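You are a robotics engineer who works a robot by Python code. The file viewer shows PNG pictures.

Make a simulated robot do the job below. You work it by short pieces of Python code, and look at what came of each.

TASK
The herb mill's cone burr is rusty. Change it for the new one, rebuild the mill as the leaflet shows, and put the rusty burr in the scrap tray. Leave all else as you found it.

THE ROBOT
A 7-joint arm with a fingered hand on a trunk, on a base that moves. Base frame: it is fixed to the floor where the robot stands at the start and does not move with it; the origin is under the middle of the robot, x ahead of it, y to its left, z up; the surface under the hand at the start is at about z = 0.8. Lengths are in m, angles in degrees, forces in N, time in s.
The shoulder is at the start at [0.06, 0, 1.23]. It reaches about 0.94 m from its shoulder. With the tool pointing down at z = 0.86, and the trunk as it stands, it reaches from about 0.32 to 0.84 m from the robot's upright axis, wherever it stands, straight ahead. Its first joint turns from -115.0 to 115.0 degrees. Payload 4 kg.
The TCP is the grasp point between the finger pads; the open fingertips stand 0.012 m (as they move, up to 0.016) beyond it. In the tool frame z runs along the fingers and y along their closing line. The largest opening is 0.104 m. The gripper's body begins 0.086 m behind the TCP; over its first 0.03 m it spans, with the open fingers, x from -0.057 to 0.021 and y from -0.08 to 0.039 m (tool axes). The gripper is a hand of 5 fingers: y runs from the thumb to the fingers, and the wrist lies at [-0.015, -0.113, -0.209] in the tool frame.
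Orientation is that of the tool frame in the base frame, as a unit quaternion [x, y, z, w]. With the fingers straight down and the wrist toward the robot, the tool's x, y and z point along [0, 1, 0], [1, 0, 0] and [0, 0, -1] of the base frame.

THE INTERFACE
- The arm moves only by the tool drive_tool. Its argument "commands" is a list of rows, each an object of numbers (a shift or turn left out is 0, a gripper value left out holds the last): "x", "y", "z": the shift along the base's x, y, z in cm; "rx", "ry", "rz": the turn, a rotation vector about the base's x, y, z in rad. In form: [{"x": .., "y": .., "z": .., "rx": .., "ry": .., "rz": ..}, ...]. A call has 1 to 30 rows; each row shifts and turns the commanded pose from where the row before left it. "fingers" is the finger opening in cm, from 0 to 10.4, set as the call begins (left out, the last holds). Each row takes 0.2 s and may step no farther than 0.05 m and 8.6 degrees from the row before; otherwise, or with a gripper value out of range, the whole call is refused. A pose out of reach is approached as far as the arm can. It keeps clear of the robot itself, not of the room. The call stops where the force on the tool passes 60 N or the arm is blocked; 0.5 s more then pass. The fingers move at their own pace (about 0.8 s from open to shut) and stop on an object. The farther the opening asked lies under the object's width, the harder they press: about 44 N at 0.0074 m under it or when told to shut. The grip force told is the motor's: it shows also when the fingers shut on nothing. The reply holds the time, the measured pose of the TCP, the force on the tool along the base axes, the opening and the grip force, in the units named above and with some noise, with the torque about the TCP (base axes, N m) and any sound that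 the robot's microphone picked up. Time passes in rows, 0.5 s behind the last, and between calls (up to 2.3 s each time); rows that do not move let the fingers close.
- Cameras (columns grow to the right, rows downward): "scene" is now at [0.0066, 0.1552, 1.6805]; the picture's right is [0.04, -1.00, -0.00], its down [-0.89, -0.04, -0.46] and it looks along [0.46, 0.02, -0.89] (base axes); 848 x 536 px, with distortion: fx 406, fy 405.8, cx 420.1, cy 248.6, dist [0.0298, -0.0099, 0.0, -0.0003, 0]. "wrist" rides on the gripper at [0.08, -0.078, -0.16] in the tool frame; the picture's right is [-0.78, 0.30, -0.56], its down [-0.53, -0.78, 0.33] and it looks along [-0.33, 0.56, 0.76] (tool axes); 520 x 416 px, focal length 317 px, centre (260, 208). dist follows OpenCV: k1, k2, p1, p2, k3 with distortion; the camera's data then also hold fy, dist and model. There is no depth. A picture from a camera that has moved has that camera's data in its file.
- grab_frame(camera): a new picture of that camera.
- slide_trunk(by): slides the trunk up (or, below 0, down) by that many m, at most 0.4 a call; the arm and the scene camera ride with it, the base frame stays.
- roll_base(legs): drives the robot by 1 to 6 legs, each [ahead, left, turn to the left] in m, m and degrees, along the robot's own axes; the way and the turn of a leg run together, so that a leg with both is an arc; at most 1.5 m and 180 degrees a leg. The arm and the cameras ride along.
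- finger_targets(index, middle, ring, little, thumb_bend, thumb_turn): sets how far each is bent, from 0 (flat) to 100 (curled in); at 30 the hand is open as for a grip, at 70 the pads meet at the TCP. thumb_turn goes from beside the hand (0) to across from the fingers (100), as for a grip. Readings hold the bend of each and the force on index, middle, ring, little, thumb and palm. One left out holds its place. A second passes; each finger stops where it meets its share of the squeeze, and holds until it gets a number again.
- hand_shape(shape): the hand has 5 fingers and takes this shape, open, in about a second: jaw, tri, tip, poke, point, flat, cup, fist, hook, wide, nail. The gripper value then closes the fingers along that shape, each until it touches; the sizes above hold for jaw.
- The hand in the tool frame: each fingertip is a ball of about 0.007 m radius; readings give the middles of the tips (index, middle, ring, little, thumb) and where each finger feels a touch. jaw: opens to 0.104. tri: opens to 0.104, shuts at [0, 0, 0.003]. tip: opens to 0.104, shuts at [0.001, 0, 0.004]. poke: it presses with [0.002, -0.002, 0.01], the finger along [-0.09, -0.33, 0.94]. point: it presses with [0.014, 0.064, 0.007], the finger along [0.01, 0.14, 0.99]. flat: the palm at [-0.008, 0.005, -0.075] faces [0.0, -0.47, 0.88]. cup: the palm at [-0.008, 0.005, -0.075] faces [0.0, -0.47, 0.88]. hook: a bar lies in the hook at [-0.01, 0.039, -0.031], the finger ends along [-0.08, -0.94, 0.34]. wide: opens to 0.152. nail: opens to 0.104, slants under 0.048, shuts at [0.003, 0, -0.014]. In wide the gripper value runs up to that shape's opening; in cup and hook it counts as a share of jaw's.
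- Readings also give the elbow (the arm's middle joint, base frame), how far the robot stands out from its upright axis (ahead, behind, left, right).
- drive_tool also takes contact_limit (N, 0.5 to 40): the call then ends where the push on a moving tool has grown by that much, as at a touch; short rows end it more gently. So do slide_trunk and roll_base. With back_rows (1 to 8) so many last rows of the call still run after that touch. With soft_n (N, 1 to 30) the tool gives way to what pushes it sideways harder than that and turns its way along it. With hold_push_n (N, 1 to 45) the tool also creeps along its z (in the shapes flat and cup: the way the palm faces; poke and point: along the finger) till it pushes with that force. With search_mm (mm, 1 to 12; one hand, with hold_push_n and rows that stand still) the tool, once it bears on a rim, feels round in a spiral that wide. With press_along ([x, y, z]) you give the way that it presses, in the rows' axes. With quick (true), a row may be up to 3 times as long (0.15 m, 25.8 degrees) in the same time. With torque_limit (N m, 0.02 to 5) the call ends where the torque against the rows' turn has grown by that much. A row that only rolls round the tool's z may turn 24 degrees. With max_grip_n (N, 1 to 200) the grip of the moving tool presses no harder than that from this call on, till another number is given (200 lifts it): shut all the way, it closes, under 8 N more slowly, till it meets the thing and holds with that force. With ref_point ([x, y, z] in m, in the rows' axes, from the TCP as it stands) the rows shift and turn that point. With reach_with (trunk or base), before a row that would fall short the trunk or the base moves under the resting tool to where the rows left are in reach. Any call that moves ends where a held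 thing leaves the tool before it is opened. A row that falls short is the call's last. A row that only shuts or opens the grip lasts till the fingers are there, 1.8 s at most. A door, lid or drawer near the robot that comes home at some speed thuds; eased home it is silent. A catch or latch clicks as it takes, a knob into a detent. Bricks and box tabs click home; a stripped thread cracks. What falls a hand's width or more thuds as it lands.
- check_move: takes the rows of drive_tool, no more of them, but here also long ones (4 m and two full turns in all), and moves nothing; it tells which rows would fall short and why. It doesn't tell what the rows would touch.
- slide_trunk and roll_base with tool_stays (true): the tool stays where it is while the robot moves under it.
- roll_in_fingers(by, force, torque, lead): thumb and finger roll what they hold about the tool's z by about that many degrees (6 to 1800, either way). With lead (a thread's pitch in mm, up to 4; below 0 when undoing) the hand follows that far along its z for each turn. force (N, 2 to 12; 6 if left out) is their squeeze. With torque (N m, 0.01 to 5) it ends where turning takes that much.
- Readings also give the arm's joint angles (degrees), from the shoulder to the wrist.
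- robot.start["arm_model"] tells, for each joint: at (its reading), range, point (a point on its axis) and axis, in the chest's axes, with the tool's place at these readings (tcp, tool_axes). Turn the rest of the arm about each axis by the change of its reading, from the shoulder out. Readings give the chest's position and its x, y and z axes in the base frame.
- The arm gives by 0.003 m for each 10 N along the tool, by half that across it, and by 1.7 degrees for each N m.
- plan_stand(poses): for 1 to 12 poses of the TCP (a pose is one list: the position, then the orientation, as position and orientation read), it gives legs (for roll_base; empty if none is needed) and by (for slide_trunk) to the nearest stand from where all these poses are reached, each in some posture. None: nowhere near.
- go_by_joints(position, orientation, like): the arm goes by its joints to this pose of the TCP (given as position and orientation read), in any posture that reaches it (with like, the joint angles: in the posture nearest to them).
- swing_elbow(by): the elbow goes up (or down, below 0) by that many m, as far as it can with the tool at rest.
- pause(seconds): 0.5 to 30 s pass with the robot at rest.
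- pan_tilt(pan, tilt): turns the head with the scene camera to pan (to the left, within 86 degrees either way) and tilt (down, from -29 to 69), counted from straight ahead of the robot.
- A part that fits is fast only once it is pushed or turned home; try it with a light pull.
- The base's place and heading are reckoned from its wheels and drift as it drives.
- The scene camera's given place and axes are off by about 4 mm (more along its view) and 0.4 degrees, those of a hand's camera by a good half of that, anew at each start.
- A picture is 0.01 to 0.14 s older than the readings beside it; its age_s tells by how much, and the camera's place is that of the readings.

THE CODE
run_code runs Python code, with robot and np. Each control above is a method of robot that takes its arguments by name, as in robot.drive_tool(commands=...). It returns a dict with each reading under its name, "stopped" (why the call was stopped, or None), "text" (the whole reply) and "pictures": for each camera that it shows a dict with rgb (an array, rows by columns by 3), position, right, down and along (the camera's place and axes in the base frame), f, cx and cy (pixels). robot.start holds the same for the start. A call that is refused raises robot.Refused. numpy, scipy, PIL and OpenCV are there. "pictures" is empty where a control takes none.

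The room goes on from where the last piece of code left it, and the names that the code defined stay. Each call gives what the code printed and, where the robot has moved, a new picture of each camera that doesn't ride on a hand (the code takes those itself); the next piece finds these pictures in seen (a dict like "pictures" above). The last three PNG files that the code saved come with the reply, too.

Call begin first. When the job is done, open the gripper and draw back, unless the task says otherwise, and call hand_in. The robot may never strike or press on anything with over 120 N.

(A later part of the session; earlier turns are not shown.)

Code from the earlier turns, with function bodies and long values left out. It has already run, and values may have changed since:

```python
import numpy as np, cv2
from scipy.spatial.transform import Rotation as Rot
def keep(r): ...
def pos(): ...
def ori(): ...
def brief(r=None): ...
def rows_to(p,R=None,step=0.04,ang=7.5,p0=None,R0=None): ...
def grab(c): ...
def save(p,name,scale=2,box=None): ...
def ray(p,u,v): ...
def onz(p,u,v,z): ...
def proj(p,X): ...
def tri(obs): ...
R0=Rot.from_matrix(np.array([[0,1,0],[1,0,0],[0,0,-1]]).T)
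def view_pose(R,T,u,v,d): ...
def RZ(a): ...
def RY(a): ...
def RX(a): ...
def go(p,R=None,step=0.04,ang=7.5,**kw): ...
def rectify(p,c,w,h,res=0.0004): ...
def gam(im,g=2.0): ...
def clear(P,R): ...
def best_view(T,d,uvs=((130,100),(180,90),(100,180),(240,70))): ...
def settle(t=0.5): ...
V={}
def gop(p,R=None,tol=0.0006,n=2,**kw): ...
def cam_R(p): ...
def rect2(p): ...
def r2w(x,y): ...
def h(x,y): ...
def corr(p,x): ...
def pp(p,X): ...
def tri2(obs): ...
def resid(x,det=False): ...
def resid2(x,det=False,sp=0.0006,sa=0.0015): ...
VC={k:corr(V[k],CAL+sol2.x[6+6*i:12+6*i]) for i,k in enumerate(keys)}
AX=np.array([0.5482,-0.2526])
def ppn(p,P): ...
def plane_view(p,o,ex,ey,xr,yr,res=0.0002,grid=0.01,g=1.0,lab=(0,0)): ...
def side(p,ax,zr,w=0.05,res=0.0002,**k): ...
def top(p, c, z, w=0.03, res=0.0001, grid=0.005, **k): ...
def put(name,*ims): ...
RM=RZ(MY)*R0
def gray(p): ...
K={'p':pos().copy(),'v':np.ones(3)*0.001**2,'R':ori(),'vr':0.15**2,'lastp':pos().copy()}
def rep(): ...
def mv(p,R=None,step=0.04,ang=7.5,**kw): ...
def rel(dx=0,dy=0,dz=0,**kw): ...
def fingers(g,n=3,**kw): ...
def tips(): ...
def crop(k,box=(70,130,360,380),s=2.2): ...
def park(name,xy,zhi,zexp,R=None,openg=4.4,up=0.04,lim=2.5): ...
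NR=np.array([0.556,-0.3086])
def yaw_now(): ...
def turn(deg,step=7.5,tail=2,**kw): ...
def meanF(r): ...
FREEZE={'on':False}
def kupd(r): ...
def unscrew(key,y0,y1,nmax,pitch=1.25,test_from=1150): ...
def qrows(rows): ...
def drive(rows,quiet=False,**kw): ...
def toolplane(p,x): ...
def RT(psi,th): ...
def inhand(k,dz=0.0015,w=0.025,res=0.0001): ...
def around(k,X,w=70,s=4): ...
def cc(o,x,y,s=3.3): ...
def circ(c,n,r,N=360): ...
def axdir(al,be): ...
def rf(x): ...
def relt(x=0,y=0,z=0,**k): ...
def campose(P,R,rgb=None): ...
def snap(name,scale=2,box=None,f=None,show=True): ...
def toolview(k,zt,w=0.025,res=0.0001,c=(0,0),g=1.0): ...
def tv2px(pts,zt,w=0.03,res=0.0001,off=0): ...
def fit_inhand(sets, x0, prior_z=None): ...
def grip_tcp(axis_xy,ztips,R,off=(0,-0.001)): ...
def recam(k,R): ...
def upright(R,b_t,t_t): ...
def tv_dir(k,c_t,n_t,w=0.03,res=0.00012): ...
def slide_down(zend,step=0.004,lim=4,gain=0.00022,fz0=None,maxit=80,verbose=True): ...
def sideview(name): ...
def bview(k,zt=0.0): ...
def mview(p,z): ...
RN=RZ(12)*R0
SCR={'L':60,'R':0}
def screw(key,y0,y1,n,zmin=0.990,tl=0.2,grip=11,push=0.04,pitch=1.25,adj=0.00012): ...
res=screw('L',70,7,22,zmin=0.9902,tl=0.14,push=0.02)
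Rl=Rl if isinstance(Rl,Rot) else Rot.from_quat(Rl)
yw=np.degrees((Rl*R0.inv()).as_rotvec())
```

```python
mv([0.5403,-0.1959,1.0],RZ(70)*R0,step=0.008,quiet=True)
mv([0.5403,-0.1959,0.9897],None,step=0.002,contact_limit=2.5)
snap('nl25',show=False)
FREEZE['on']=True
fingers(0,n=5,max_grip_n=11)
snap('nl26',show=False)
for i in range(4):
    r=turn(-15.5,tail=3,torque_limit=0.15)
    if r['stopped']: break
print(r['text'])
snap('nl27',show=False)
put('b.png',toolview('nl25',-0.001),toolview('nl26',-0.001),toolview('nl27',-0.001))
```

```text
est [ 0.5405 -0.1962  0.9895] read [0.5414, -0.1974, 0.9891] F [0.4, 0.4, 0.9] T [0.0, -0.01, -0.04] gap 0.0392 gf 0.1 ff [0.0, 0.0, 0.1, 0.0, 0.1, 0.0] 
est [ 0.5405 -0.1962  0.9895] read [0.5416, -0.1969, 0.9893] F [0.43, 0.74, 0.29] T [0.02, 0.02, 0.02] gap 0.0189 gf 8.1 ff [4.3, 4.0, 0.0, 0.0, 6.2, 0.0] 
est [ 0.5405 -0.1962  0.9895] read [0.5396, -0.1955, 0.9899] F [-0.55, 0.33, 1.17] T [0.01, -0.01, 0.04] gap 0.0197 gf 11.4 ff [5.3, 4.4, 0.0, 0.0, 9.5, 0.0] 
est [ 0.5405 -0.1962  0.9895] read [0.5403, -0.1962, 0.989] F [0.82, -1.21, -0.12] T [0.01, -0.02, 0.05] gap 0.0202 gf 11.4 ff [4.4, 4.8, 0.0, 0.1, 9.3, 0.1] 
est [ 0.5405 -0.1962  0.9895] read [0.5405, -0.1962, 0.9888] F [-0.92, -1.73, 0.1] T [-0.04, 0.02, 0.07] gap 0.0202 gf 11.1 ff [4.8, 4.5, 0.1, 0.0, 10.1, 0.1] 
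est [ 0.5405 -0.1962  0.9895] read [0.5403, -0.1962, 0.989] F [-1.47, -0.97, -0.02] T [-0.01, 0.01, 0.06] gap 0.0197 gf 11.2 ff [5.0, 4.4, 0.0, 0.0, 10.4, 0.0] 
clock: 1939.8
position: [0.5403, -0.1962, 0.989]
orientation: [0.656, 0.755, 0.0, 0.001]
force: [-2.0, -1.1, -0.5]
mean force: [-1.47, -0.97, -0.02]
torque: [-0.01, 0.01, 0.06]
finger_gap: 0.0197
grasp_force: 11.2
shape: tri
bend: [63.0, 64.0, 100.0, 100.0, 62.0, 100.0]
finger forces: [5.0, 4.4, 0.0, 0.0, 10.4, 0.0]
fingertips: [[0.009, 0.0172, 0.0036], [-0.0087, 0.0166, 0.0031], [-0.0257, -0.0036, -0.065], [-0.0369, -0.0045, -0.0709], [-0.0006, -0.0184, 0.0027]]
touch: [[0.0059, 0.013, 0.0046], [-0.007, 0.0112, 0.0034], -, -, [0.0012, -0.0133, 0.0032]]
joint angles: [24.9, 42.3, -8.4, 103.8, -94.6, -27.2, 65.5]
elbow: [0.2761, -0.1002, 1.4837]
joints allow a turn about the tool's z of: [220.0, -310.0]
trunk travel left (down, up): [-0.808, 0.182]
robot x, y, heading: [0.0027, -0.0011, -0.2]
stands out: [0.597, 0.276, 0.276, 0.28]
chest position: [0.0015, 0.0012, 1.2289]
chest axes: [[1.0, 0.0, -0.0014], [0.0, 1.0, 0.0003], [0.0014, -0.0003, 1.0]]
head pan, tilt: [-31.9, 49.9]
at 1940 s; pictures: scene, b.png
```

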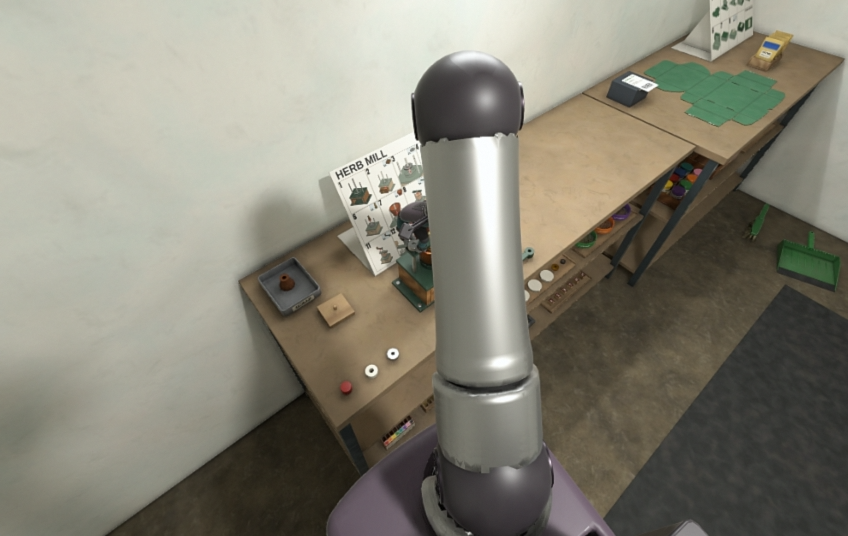

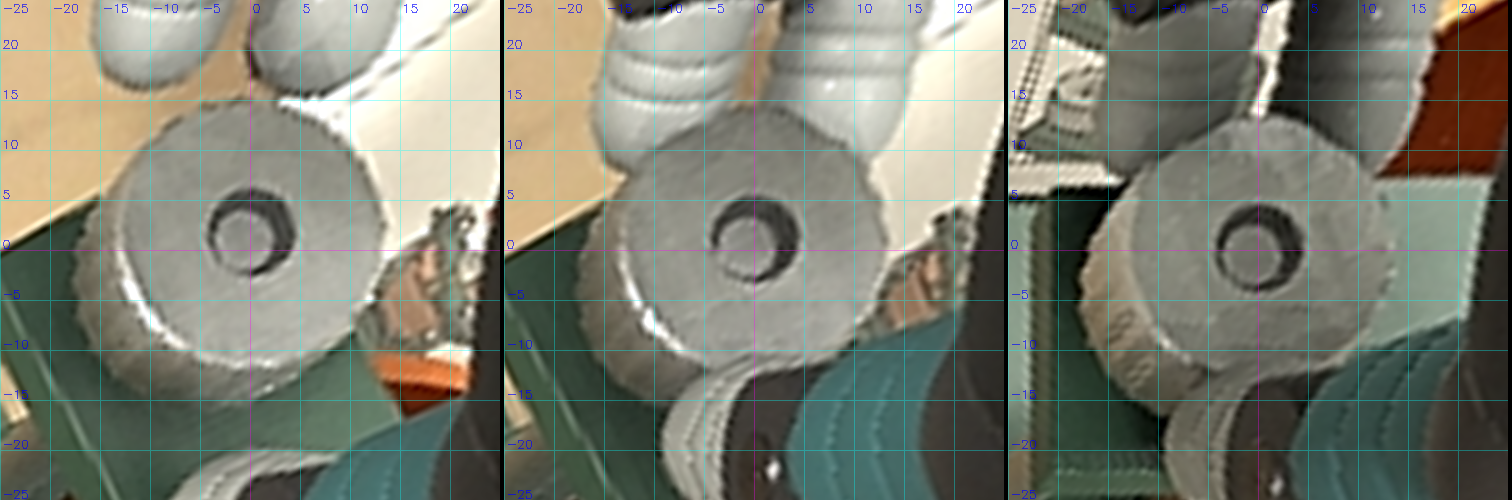

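```python
SCR['L']+=62
res=screw('L',70,7,4,zmin=0.9895,tl=0.14,push=0.0,adj=0.00005)
print(res); rep()
snap('nl28',show=False)
put('b.png',toolview('nl27',-0.001,w=0.015,res=0.00005),toolview('nl28',-0.001,w=0.015,res=0.00005))
```

```text
0 1887 [ 0.5405 -0.1962  0.9895] 0.9902 F [1.22 0.58 0.04] T [0.0, 0.01, 0.12] gap 0.0198 [5.2, 6.2] 9.8  
1 1950 [ 0.5406 -0.1962  0.9895] 0.9888 F [-0.54 -2.73 -0.07] T [-0.02, 0.02, 0.11] gap 0.0192 [5.7, 4.4] 11.3  
2 2013 [ 0.5406 -0.1963  0.9895] 0.9892 F [-1.32 -0.19 -0.29] T [-0.01, 0.0, 0.13] gap 0.0197 [5.8, 4.9] 10.4  
3 2066 [ 0.5395 -0.1971  0.989 ] 0.989 F [-1.4 -0.5 -1. ] T [0.02, -0.05, 0.13] gap 0.0217 [6.0, 3.9] 9.7  stopped in row 10: the torque grew by the amount asked; the commanded pose is now the measured one
stop
est [ 0.5395 -0.1971  0.989 ] read [0.5395, -0.1971, 0.989] F [-1.4, -0.5, -1.0] T [0.02, -0.05, 0.13] gap 0.0217 gf 10.4 ff [6.0, 3.9, 0.0, 0.0, 9.7, 0.0] STOP stopped in row 10: the torque grew by the amount asked; the commanded pose is now the measured one
at 1978 s; pictures: scene, b.png
```

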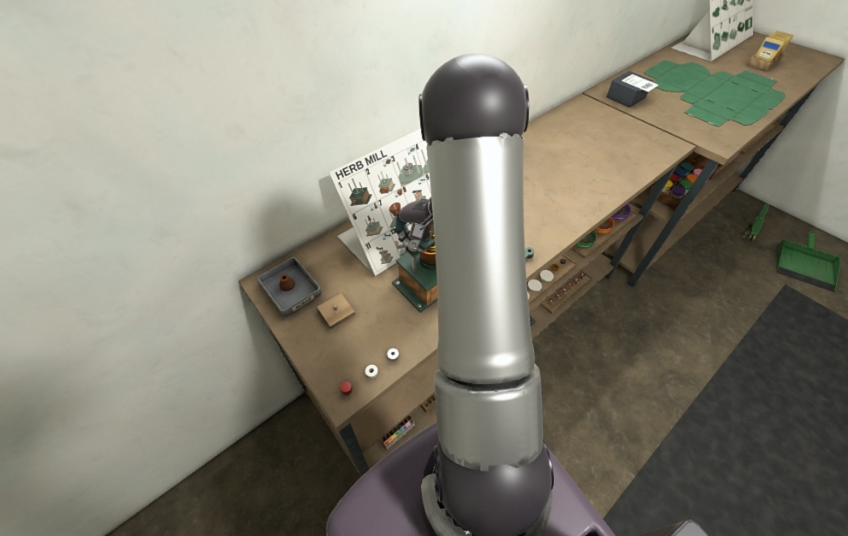

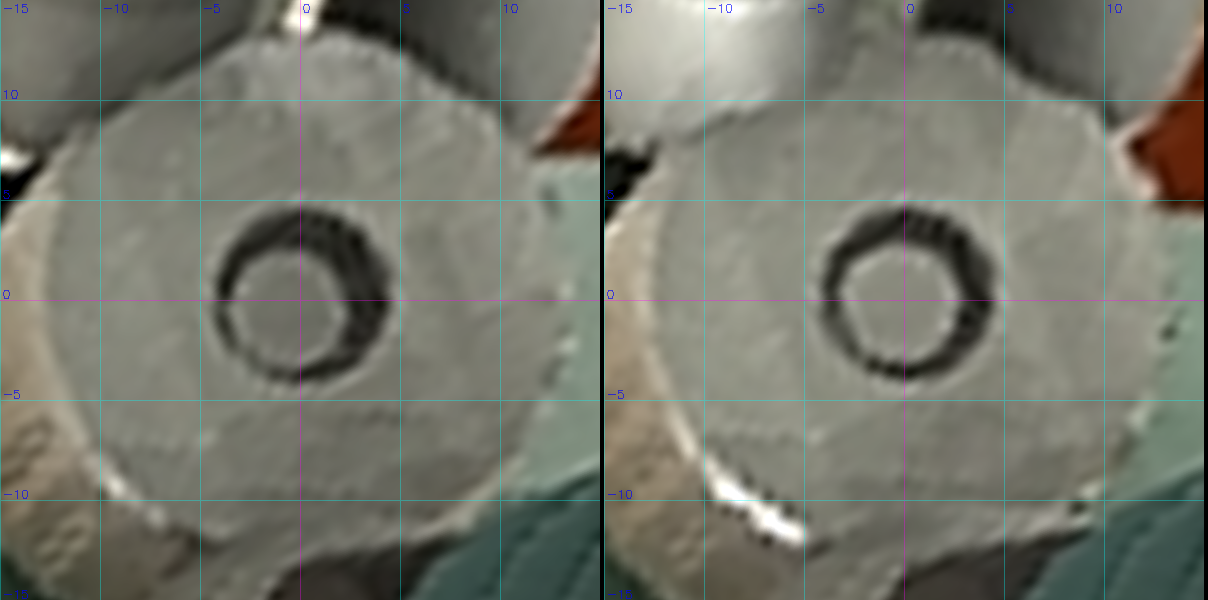

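```python
fingers(3.8,n=3,quiet=True)
FREEZE['on']=False
mv([0.5400,-0.196,1.01],None,step=0.005,quiet=True)
mv([0.5400,-0.196,1.07],None,step=0.02,quiet=True)
mv([0.5400,-0.196,1.07],RM,quiet=True)
mv([0.5402,-0.3001,1.07],RM,quiet=True)
mv(V['b0']['est'],RM,step=0.02)
snap('nl29',show=False)
put('a.png',cv2.resize(V['bs4']['rgb'][150:370,0:280],None,fx=3.2,fy=3.2,interpolation=cv2.INTER_CUBIC),cv2.resize(V['nl29']['rgb'][150:370,0:280],None,fx=3.2,fy=3.2,interpolation=cv2.INTER_CUBIC))
put('b.png',top(VC['bs4'],NR,0.9885,w=0.02,res=0.0001),top(VC['nl29'],NR,0.9885,w=0.02,res=0.0001),top(VC['bs4'],AX,0.985,w=0.02,res=0.0001),top(VC['nl29'],AX,0.985,w=0.02,res=0.0001))
```

```text
est [ 0.5401 -0.3001  1.0606] read [0.5398, -0.2995, 1.0611] F [0.7, 0.1, 0.2] T [0.04, 0.01, 0.01] gap 0.0378 gf 0.0 ff [0.0, 0.1, 0.0, 0.0, 0.0, 0.0]
at 1986 s; pictures: scene, a.png, b.png
```

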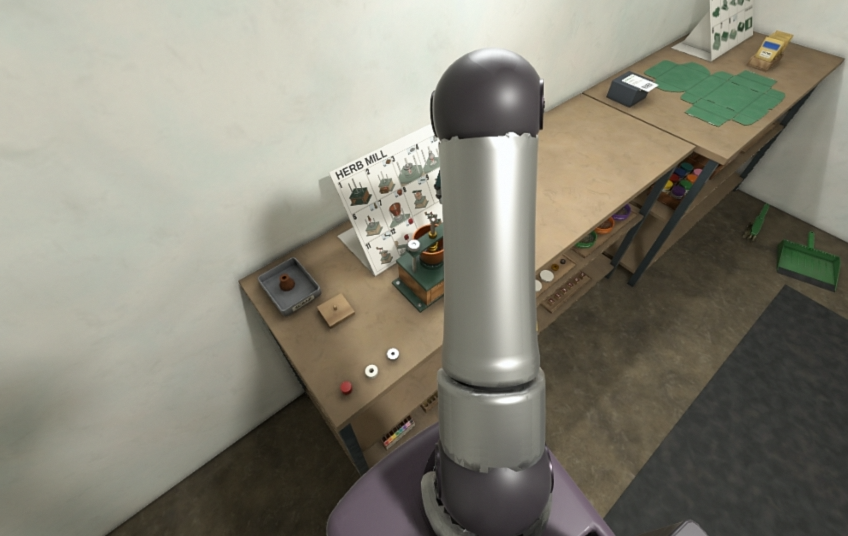

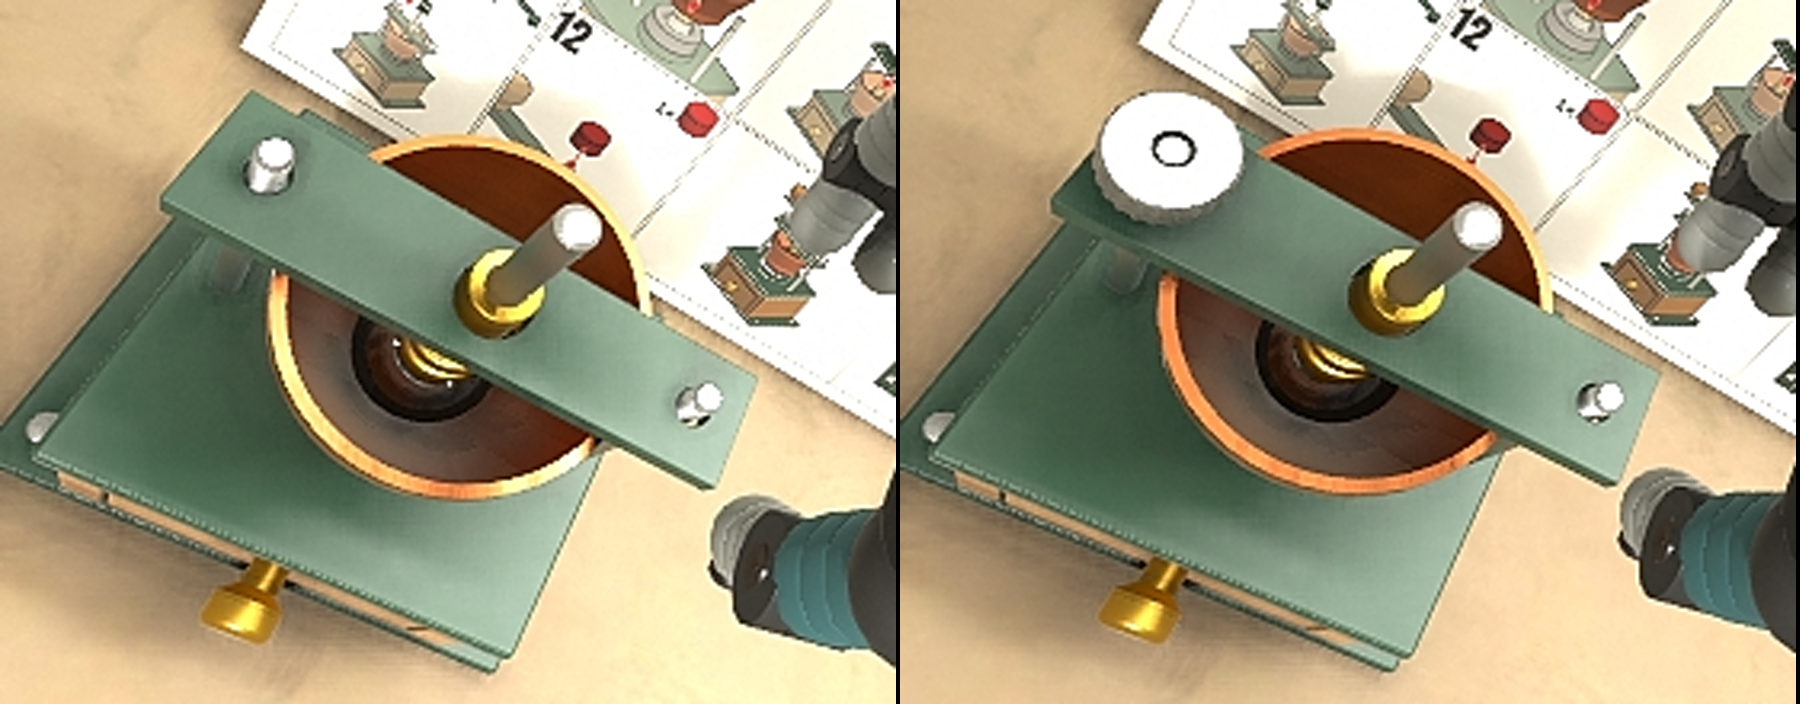

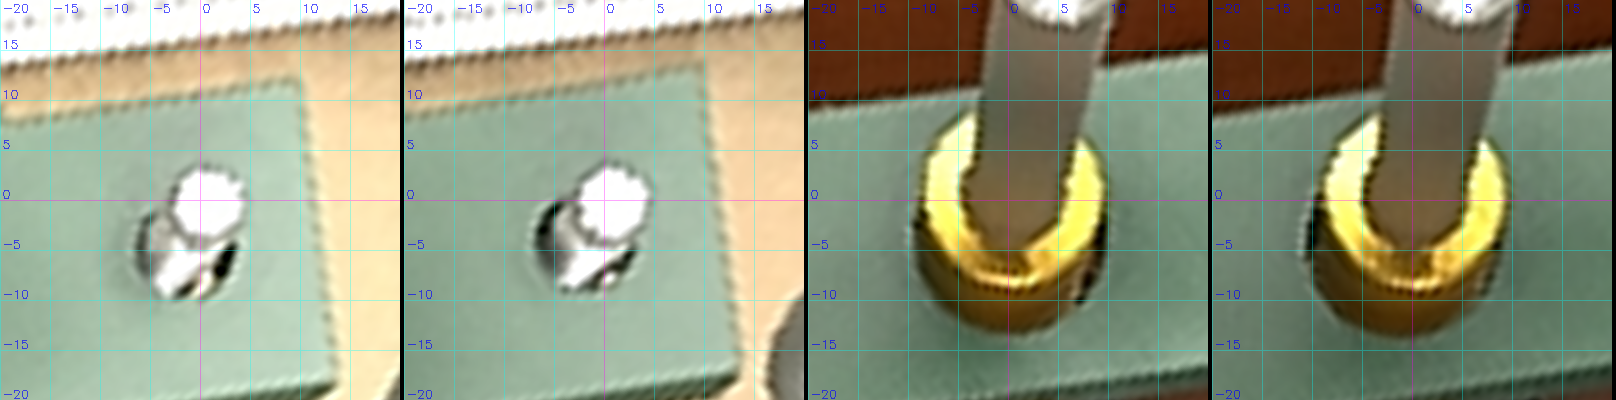

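```python
def goto_nut(xy,yaw,z):
    mv([K['p'][0],K['p'][1],1.07],None,quiet=True,step=0.02)
    mv([xy[0],xy[1],1.07],RZ(yaw)*R0,quiet=True)
    mv([xy[0],xy[1],1.012],None,step=0.01,quiet=True,contact_limit=4)
    return mv([xy[0],xy[1],z],None,step=0.003,contact_limit=3)
def back(key,y0,y1,n):
    for k in range(n):
        fingers(3.8,n=2,quiet=True)
        turn(y0-yaw_now(),quiet=True,tail=1)
        fingers(0,n=5,max_grip_n=11,quiet=True)
        r=turn(y1-y0,torque_limit=0.3,quiet=True)
        SCR[key]-=yaw_now()-y0
        print(k,round(SCR[key]),K['p'],'F',meanF(r),'T',r['torque'],r['stopped'] or '')
        if r['stopped']: break
    fingers(3.8,n=3,quiet=True)
PL=(0.5403,-0.1961)
goto_nut(PL,8,0.9903)
FREEZE['on']=True
back('L',8,70,6)
FREEZE['on']=False
snap('nl30',show=False)
mv([PL[0],PL[1],1.01],None,step=0.005,quiet=True)
mv([PL[0],PL[1],1.07],None,step=0.02,quiet=True)
mv([0.5402,-0.3001,1.07],RM,quiet=True)
mv(V['b0']['est'],RM,step=0.02)
snap('nl31',show=False)
put('a.png',cv2.resize(V['bs4']['rgb'][150:370,0:280],None,fx=3.2,fy=3.2,interpolation=cv2.INTER_CUBIC),cv2.resize(V['nl31']['rgb'][150:370,0:280],None,fx=3.2,fy=3.2,interpolation=cv2.INTER_CUBIC))
put('b.png',toolview('l1',0.0005,w=0.015,res=0.00005),toolview('nl30',-0.001,w=0.015,res=0.00005))
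```

```text
est [ 0.5402 -0.1962  0.9906] read [0.5393, -0.1962, 0.9925] F [0.2, 0.5, 0.6] T [0.01, -0.01, 0.0] gap 0.0378 gf 0.1 ff [0.1, 0.0, 0.0, 0.0, 0.1, 0.0] 
0 2004 [ 0.5402 -0.1962  0.9906] F [3.86 0.96 0.11] T [0.02, -0.04, -0.1] 
1 1942 [ 0.5402 -0.1962  0.9906] F [2.01 1.84 1.35] T [0.05, 0.0, -0.02] 
2 1880 [ 0.5402 -0.1962  0.9906] F [1.   1.92 2.08] T [0.01, 0.0, -0.04] 
3 1818 [ 0.5402 -0.1962  0.9906] F [1.4  0.11 0.02] T [-0.02, -0.04, -0.04] 
4 1756 [ 0.5402 -0.1962  0.9906] F [ 2.58  1.66 -0.27] T [0.02, -0.03, -0.03] 
5 1694 [ 0.5402 -0.1962  0.9906] F [1.28 1.18 1.46] T [0.02, 0.03, -0.03] 
est [ 0.5404 -0.3     1.0604] read [0.5408, -0.2993, 1.0598] F [-0.6, 0.0, 0.1] T [0.02, 0.01, 0.02] gap 0.0391 gf 0.0 ff [0.0, 0.0, 0.1, 0.1, 0.1, 0.0]
at 2050 s; pictures: scene, a.png, b.png
```

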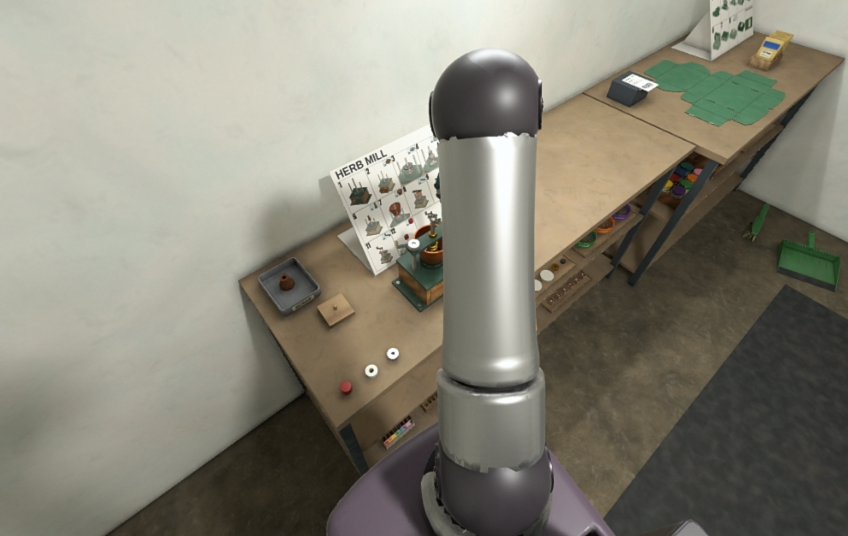

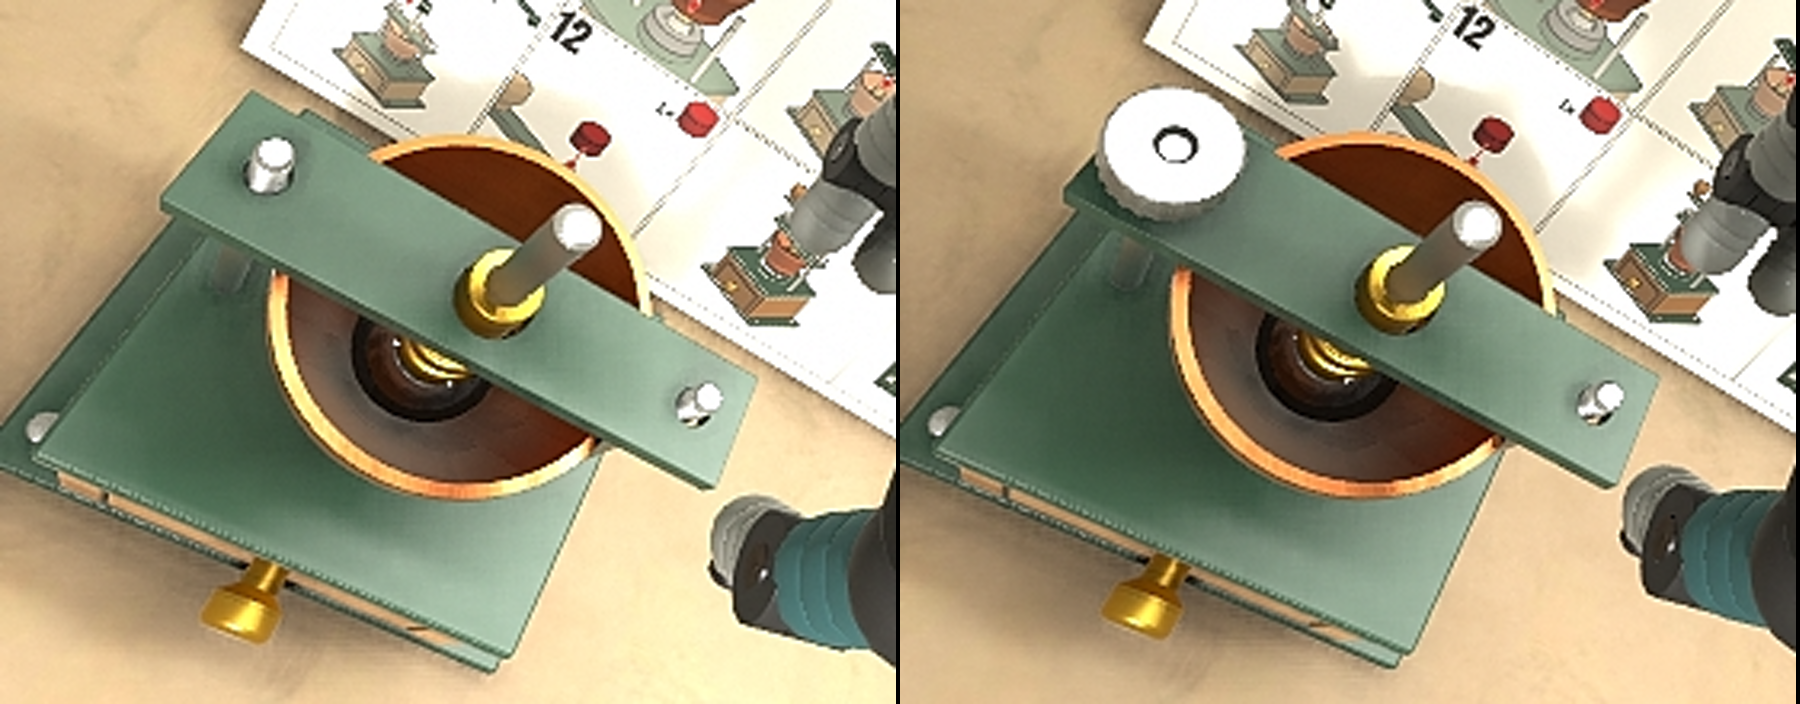

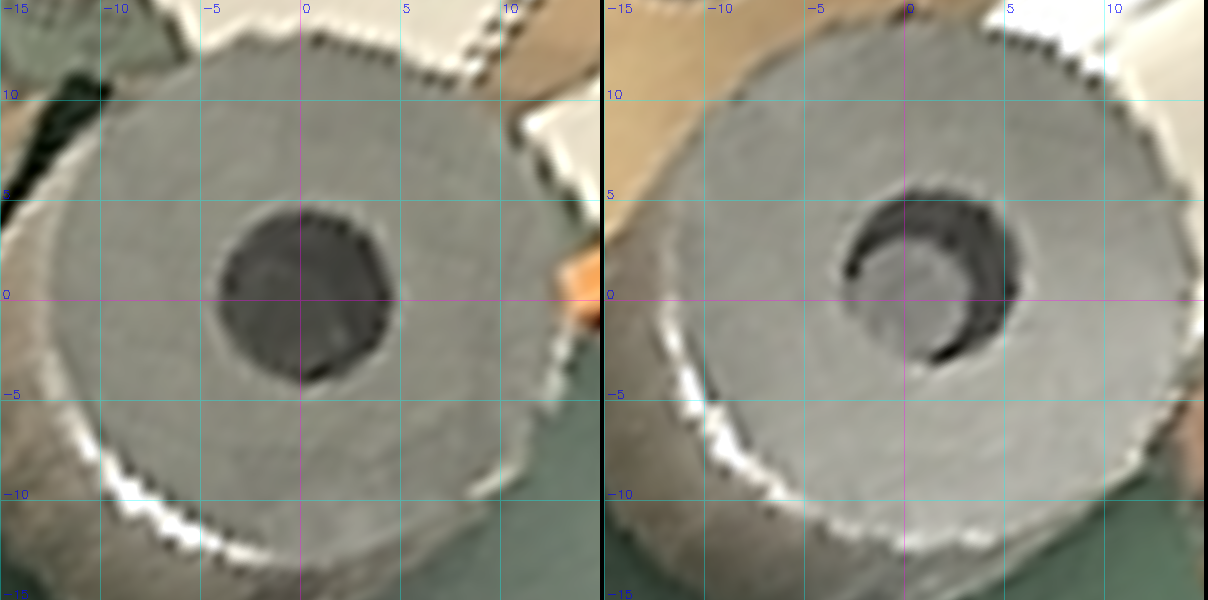

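```python
mv([K['p'][0],K['p'][1],1.08],RM,quiet=True)
mv([0.4113,-0.057,1.08],RM,quiet=True)
fingers(4.4,n=1,quiet=True)
mv([0.4113,-0.057,0.84],RM,quiet=True)
mv([0.4113,-0.057,0.826],RM,step=0.005)
snap('nr0',show=False)
put('b.png',toolview('nr0',K['p'][2]-0.8135),crop('nr0',(140,170,340,370),2.5))
```

```text
est [ 0.4115 -0.0568  0.8261] read [0.4124, -0.056, 0.8268] F [-0.4, 0.1, 0.4] T [-0.01, 0.03, 0.01] gap 0.0433 gf 0.0 ff [0.0, 0.0, 0.0, 0.1, 0.0, 0.0]
at 2057 s; pictures: scene, b.png
```

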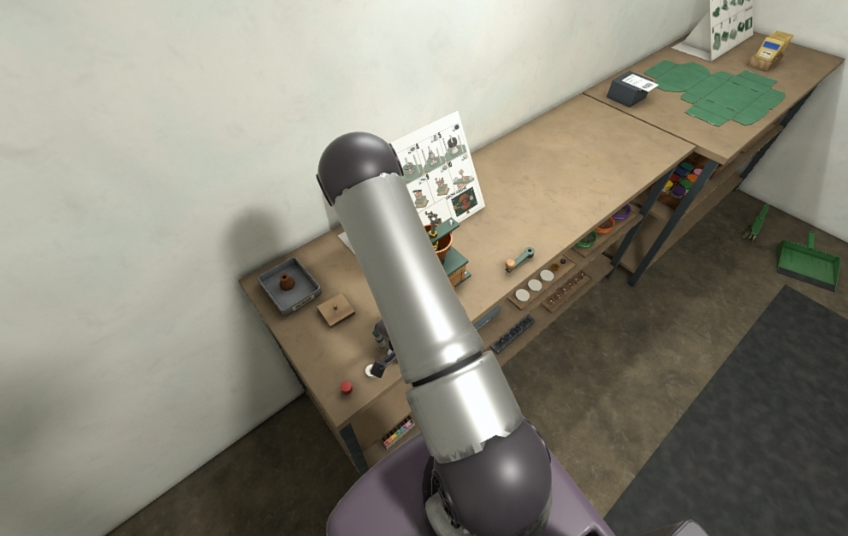

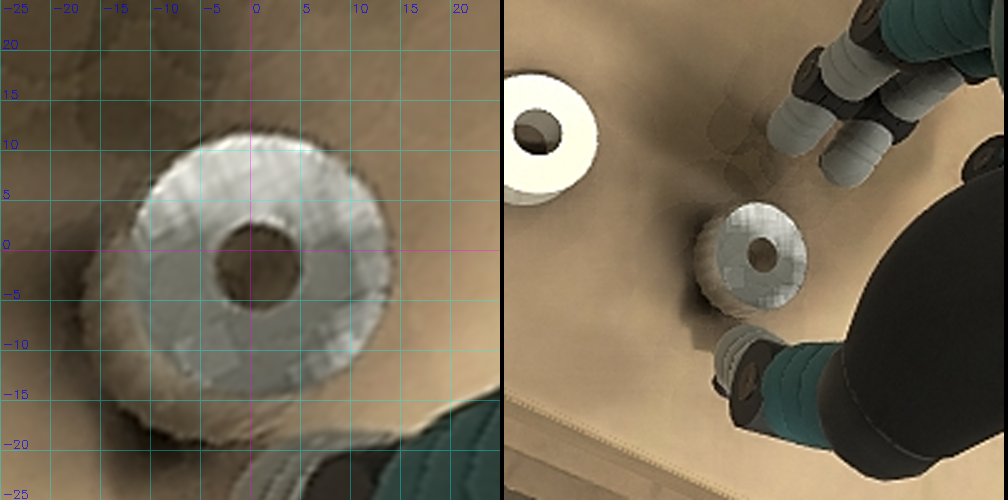

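```python
relt(-0.0008,-0.0012,0)
mv([K['p'][0],K['p'][1],0.818],RM,step=0.004,contact_limit=3,quiet=True)
fingers(3.6,n=2,quiet=True)
r=mv([K['p'][0],K['p'][1],0.8127],RM,step=0.001,contact_limit=2.5)
r=drive([{}]*2,quiet=True)
snap('nr1',show=False)
r=fingers(0,n=5,max_grip_n=11); print(r['fingertips'],r['touch'])
snap('nr2',show=False)
rel(dz=0.02,step=0.005)
snap('nr3',show=False)
put('b.png',toolview('nr1',-0.0008),toolview('nr2',-0.0008),toolview('nr3',-0.0008))
```

```text
est [ 0.4106 -0.058   0.8261] read [0.4116, -0.0587, 0.8261] F [0.3, 0.8, 0.2] T [-0.01, 0.0, -0.02] gap 0.0433 gf 0.1 ff [0.0, 0.0, 0.1, 0.0, 0.0, 0.0] 
est [ 0.4106 -0.0579  0.8129] read [0.4098, -0.0581, 0.8138] F [0.5, 0.0, -0.2] T [0.01, -0.01, 0.04] gap 0.0363 gf 0.1 ff [0.0, 0.1, 0.0, 0.1, 0.0, 0.0] 
est [ 0.4106 -0.0579  0.8129] read [0.4099, -0.058, 0.8138] F [-0.1, -0.04, 0.06] T [-0.02, -0.02, -0.02] gap 0.0201 gf 11.1 ff [4.4, 4.7, 0.0, 0.0, 9.2, 0.0] 
[[0.0096, 0.0182, 0.0045], [-0.0088, 0.0154, 0.0036], [-0.0254, -0.0058, -0.0643], [-0.0368, -0.0059, -0.0695], [-0.0003, -0.0189, 0.003]] [[0.006, 0.0131, 0.0038], [-0.007, 0.0108, 0.0035], None, None, [0.0004, -0.0118, 0.0026]]
est [ 0.4107 -0.0578  0.8329] read [0.4112, -0.0573, 0.8328] F [-0.2, 0.1, -0.9] T [0.02, 0.02, -0.02] gap 0.0206 gf 11.0 ff [4.4, 4.7, 0.1, 0.0, 9.2, 0.0]
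at 2067 s; pictures: scene, b.png
```

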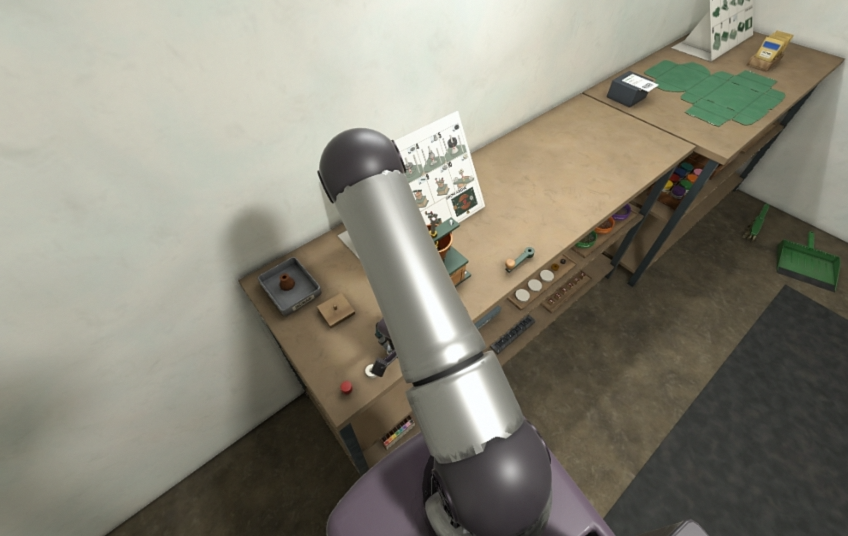

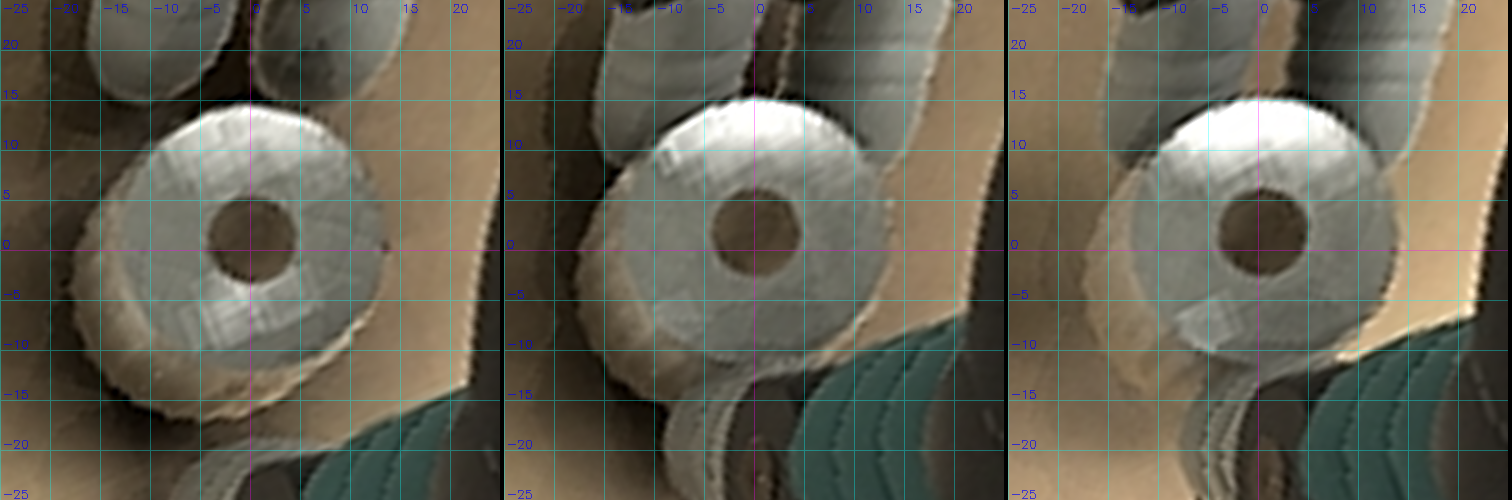

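```python
mv([K['p'][0],K['p'][1],1.08],RM,quiet=True)
mv([0.5550,-0.3085,1.08],RN,quiet=True)
mv([0.5550,-0.3085,1.045],RN,step=0.01,contact_limit=3,quiet=True)
mv([0.5550,-0.3085,1.028],RN,step=0.005,contact_limit=3)
snap('nr4',show=False)
put('b.png',toolview('nr4',K['p'][2]-0.990),toolview('nr4',-0.0008),crop('nr4',(100,150,360,400),2))
```

```text
est [ 0.555  -0.3086  1.028 ] read [0.5552, -0.3094, 1.0279] F [-0.7, 1.0, -1.1] T [0.0, -0.01, 0.02] gap 0.0198 gf 10.7 ff [5.0, 4.2, 0.1, 0.0, 8.9, 0.1]
at 2076 s; pictures: scene, b.png
```

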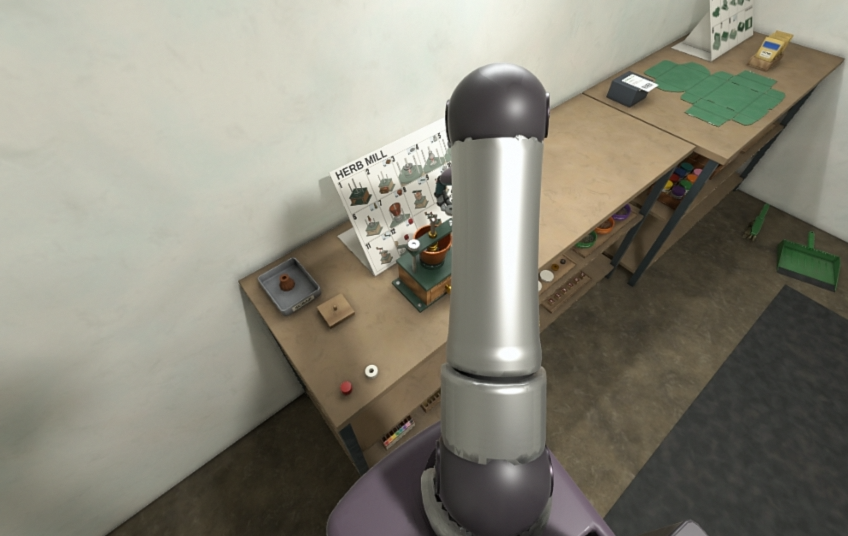

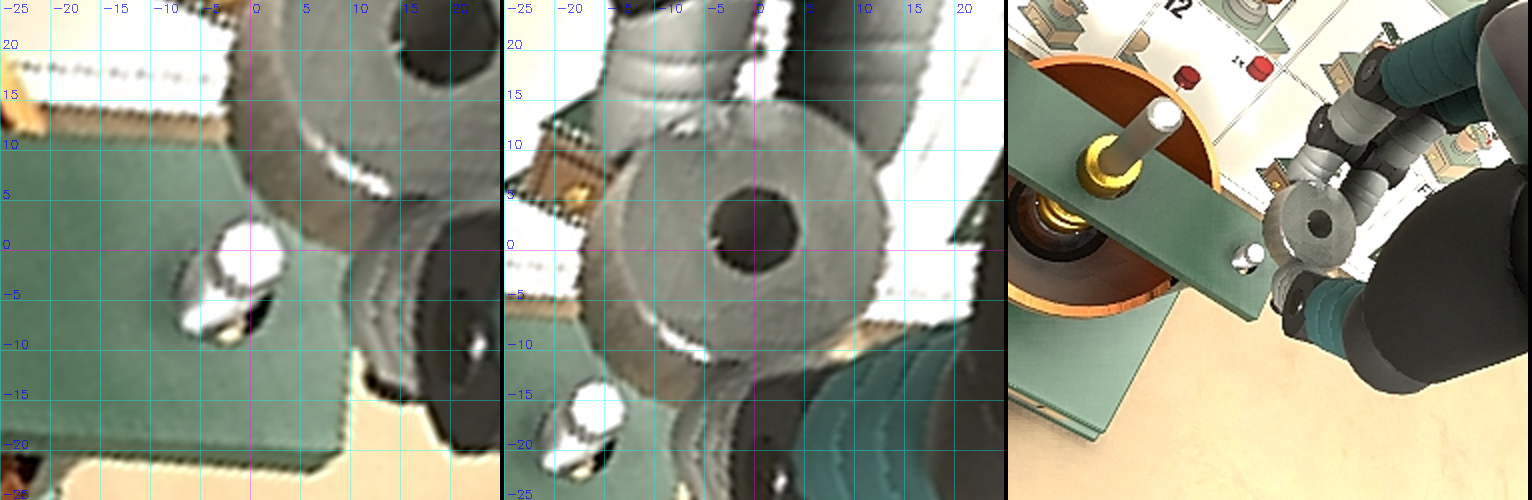

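```python
relt(-0.0010,-0.0013,0)
snap('nr5',show=False); z5=K['p'][2]
mv([K['p'][0],K['p'][1],1.005],None,step=0.004,contact_limit=3)
FREEZE['on']=True
snap('nr6',show=False); z6=K['p'][2]
for i in range(16):
    r=drive([dict(z=-0.08)]+[{}]*3,quiet=True); F=meanF(r)
    print(K['p'],r['position'],F,r['finger forces'])
    if F[2]>1.8: break
snap('nr7',show=False)
put('b.png',toolview('nr5',z5-0.990),toolview('nr6',z6-0.9775),toolview('nr7',-0.0008))
```

```text
est [ 0.5538 -0.3098  1.028 ] read [0.5531, -0.3097, 1.0281] F [0.3, -0.1, -0.7] T [0.05, 0.02, 0.01] gap 0.0198 gf 11.2 ff [5.1, 4.3, 0.0, 0.1, 8.9, 0.0] 
est [ 0.5538 -0.3097  1.0051] read [0.5539, -0.3092, 1.006] F [1.0, -0.4, -0.5] T [0.0, -0.02, 0.01] gap 0.02 gf 11.1 ff [5.4, 3.7, 0.0, 0.0, 8.7, 0.0] 
[ 0.5538 -0.3097  1.0043] [0.5552, -0.3092, 1.0052] [ 0.06 -0.17 -0.31] [5.1, 3.9, 0.0, 0.0, 8.5, 0.1]
[ 0.5538 -0.3097  1.0035] [0.5528, -0.3097, 1.0039] [-0.17 -0.07 -0.72] [5.3, 4.5, 0.1, 0.1, 9.1, 0.0]
[ 0.5538 -0.3097  1.0027] [0.5528, -0.3097, 1.004] [ 0.01  0.01 -0.33] [5.2, 4.5, 0.0, 0.1, 9.0, 0.0]
[ 0.5538 -0.3097  1.0019] [0.5543, -0.309, 1.0039] [ 0.04  0.37 -0.16] [5.1, 4.5, 0.0, 0.1, 9.0, 0.0]
[ 0.5538 -0.3097  1.0011] [0.5537, -0.3087, 1.002] [-0.06  0.12 -0.92] [5.2, 4.5, 0.0, 0.1, 9.0, 0.1]
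[ 0.5538 -0.3097  1.0003] [0.5537, -0.3087, 1.0021] [ 0.23 -0.05 -0.86] [5.2, 4.5, 0.0, 0.0, 9.1, 0.0]
[ 0.5538 -0.3097  0.9995] [0.5537, -0.3088, 1.0004] [-0.53  0.21  1.42] [6.9, 4.8, 0.0, 0.1, 10.4, 0.1]
[ 0.5538 -0.3097  0.9987] [0.5538, -0.3088, 1.0003] [-0.38  0.41  2.01] [6.9, 4.9, 0.0, 0.0, 10.7, 0.0]
at 2087 s; pictures: scene, b.png
```

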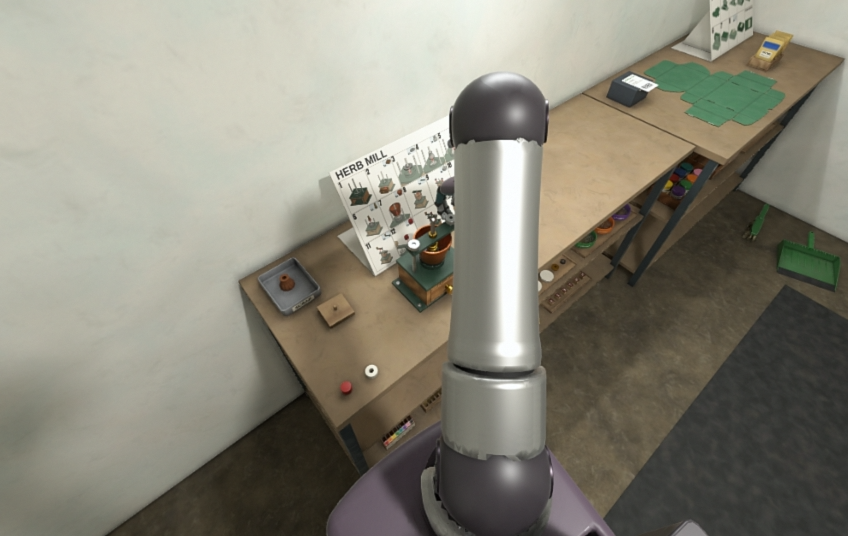

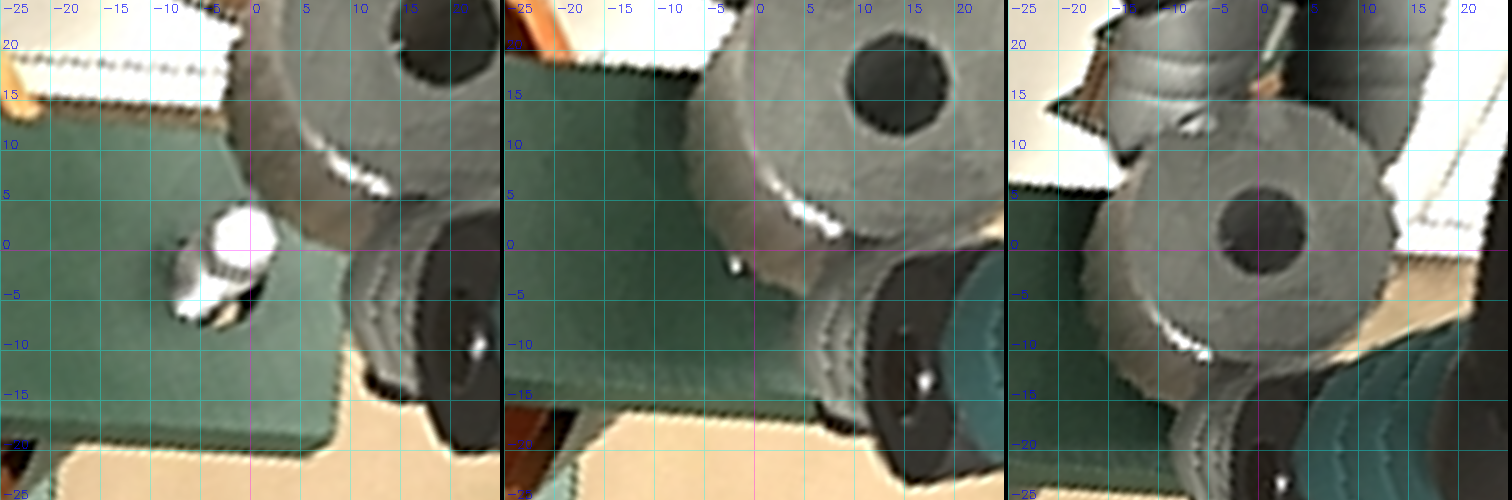

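```python
c0=K['p'].copy(); Rm=K['R'].as_matrix()
found=False
for (tx,ty) in [(-0.4,1.1),(-1.2,0.3),(-0.9,-0.9),(0.3,-1.2),(1.2,-0.3),(0.9,0.9),(0,1.9),(-1.4,1.4),(-2,0),(-1.4,-1.4)]:
    d=c0+Rm@np.array([tx,ty,0])*0.001-K['p']
    r=drive([dict(x=d[0]*100,y=d[1]*100)]+[{}]*4,quiet=True)
    print(tx,ty,r['position'],meanF(r),r['finger forces'])
    if meanF(r)[2]<0.3: found=True; break
if found:
    for i in range(12):
        r=drive([dict(z=-0.08)]+[{}]*3,quiet=True); F=meanF(r)
        print(K['p'],r['position'],F,r['finger forces'])
        if F[2]>1.8: break
snap('nr8',show=False)
put('b.png',toolview('nr8',K['p'][2]-0.9775),toolview('nr8',-0.0008))
```

```text
-0.4 1.1 [0.5542, -0.3104, 0.9997] [-0.29  0.3   0.44] [5.6, 5.2, 0.0, 0.0, 9.4, 0.0]
-1.2 0.3 [0.5548, -0.3089, 0.999] [ 0.69  0.53 -0.18] [6.0, 5.2, 0.0, 0.1, 9.0, 0.1]
[ 0.5543 -0.3108  0.9979] [0.5548, -0.3104, 0.9978] [ 0.38  0.51 -0.34] [6.1, 4.6, 0.1, 0.0, 9.1, 0.0]
[ 0.5543 -0.3108  0.9971] [0.5545, -0.3102, 0.9975] [ 0.3   0.38 -0.41] [5.9, 4.7, 0.1, 0.0, 9.2, 0.0]
[ 0.5543 -0.3108  0.9963] [0.5547, -0.3092, 0.9972] [ 0.14 -0.02 -0.19] [5.8, 4.7, 0.0, 0.0, 9.2, 0.0]
[ 0.5543 -0.3108  0.9955] [0.5547, -0.3105, 0.9965] [ 0.44 -0.17 -0.45] [5.8, 4.7, 0.1, 0.0, 9.2, 0.0]
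[ 0.5543 -0.3108  0.9947] [0.5542, -0.3106, 0.9948] [ 1.18  0.77 -0.28] [6.5, 5.2, 0.0, 0.1, 8.5, 0.1]
[ 0.5543 -0.3108  0.9939] [0.5544, -0.3107, 0.9948] [ 0.68  0.55 -0.68] [6.2, 5.0, 0.1, 0.0, 8.9, 0.1]
[ 0.5543 -0.3108  0.9931] [0.5547, -0.3095, 0.9931] [ 0.28  0.23 -1.52] [6.3, 4.7, 0.1, 0.0, 8.8, 0.0]
[ 0.5543 -0.3108  0.9923] [0.5547, -0.3097, 0.9927] [0.84 1.47 0.51] [6.7, 4.5, 0.0, 0.0, 8.7, 0.1]
[ 0.5543 -0.3108  0.9915] [0.5547, -0.3097, 0.9927] [0.85 2.1  0.94] [7.0, 4.5, 0.0, 0.0, 8.6, 0.0]
[ 0.5543 -0.3108  0.9907] [0.5557, -0.3099, 0.9931] [1.68 0.43 2.97] [6.7, 5.5, 0.0, 0.1, 8.7, 0.1]
at 2098 s; pictures: scene, b.png
```

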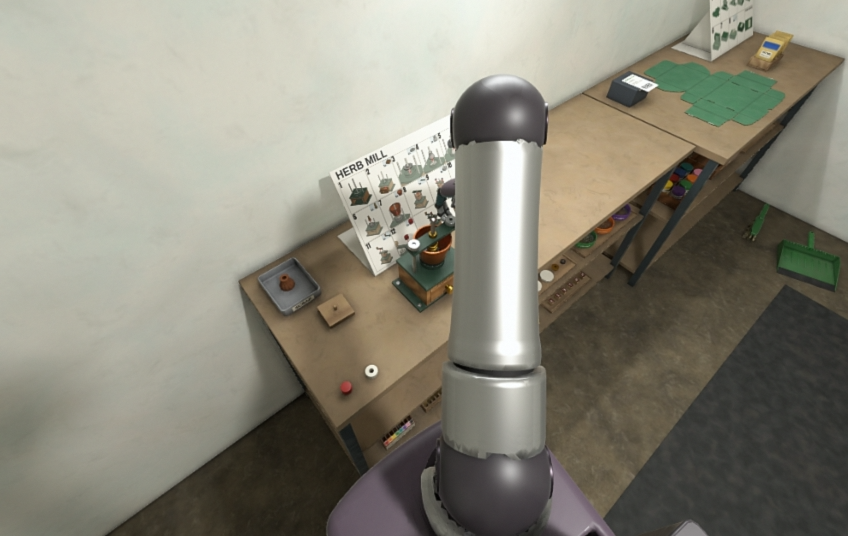

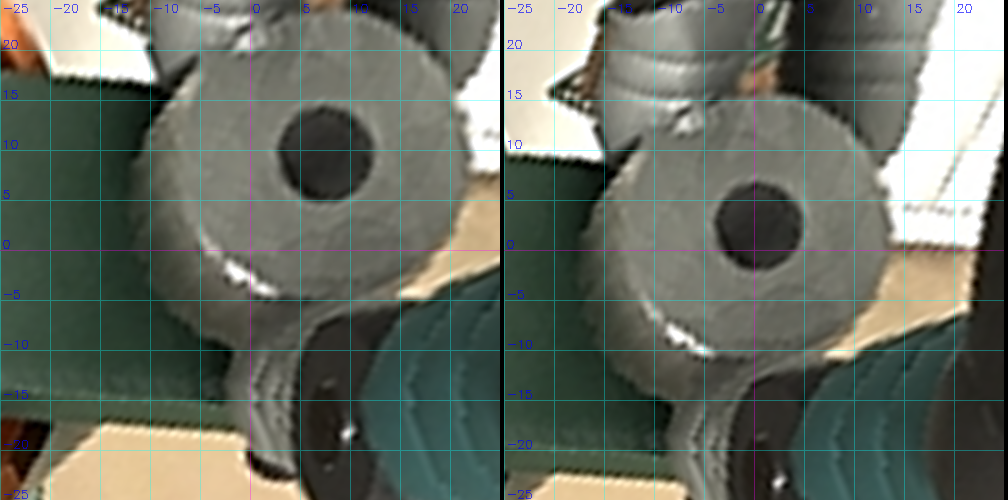

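```python
drive([dict(z=0.12)]+[{}],quiet=True)
fingers(3.8,n=4,quiet=True)
FREEZE['on']=False
mv([0.5558,-0.3098,0.9935],None,step=0.002,quiet=True)
snap('nr9',show=False)
turn(58-yaw_now(),quiet=True)
snap('nr10',show=False)
put('b.png',toolview('nr9',-0.002),toolview('nr10',-0.002),top(VC['nr9'],(0.5558,-0.3098),0.9955,w=0.025),top(VC['nr10'],(0.5558,-0.3098),0.9955,w=0.025))
rep()
```

```text
est [ 0.5557 -0.3093  0.9939] read [0.5561, -0.3092, 0.9936] F [0.03, -0.18, -0.18] T [0.03, -0.01, 0.02] gap 0.0393 gf 0.0 ff [0.0, 0.0, 0.0, 0.0, 0.0, 0.0]
at 2104 s; pictures: scene
```

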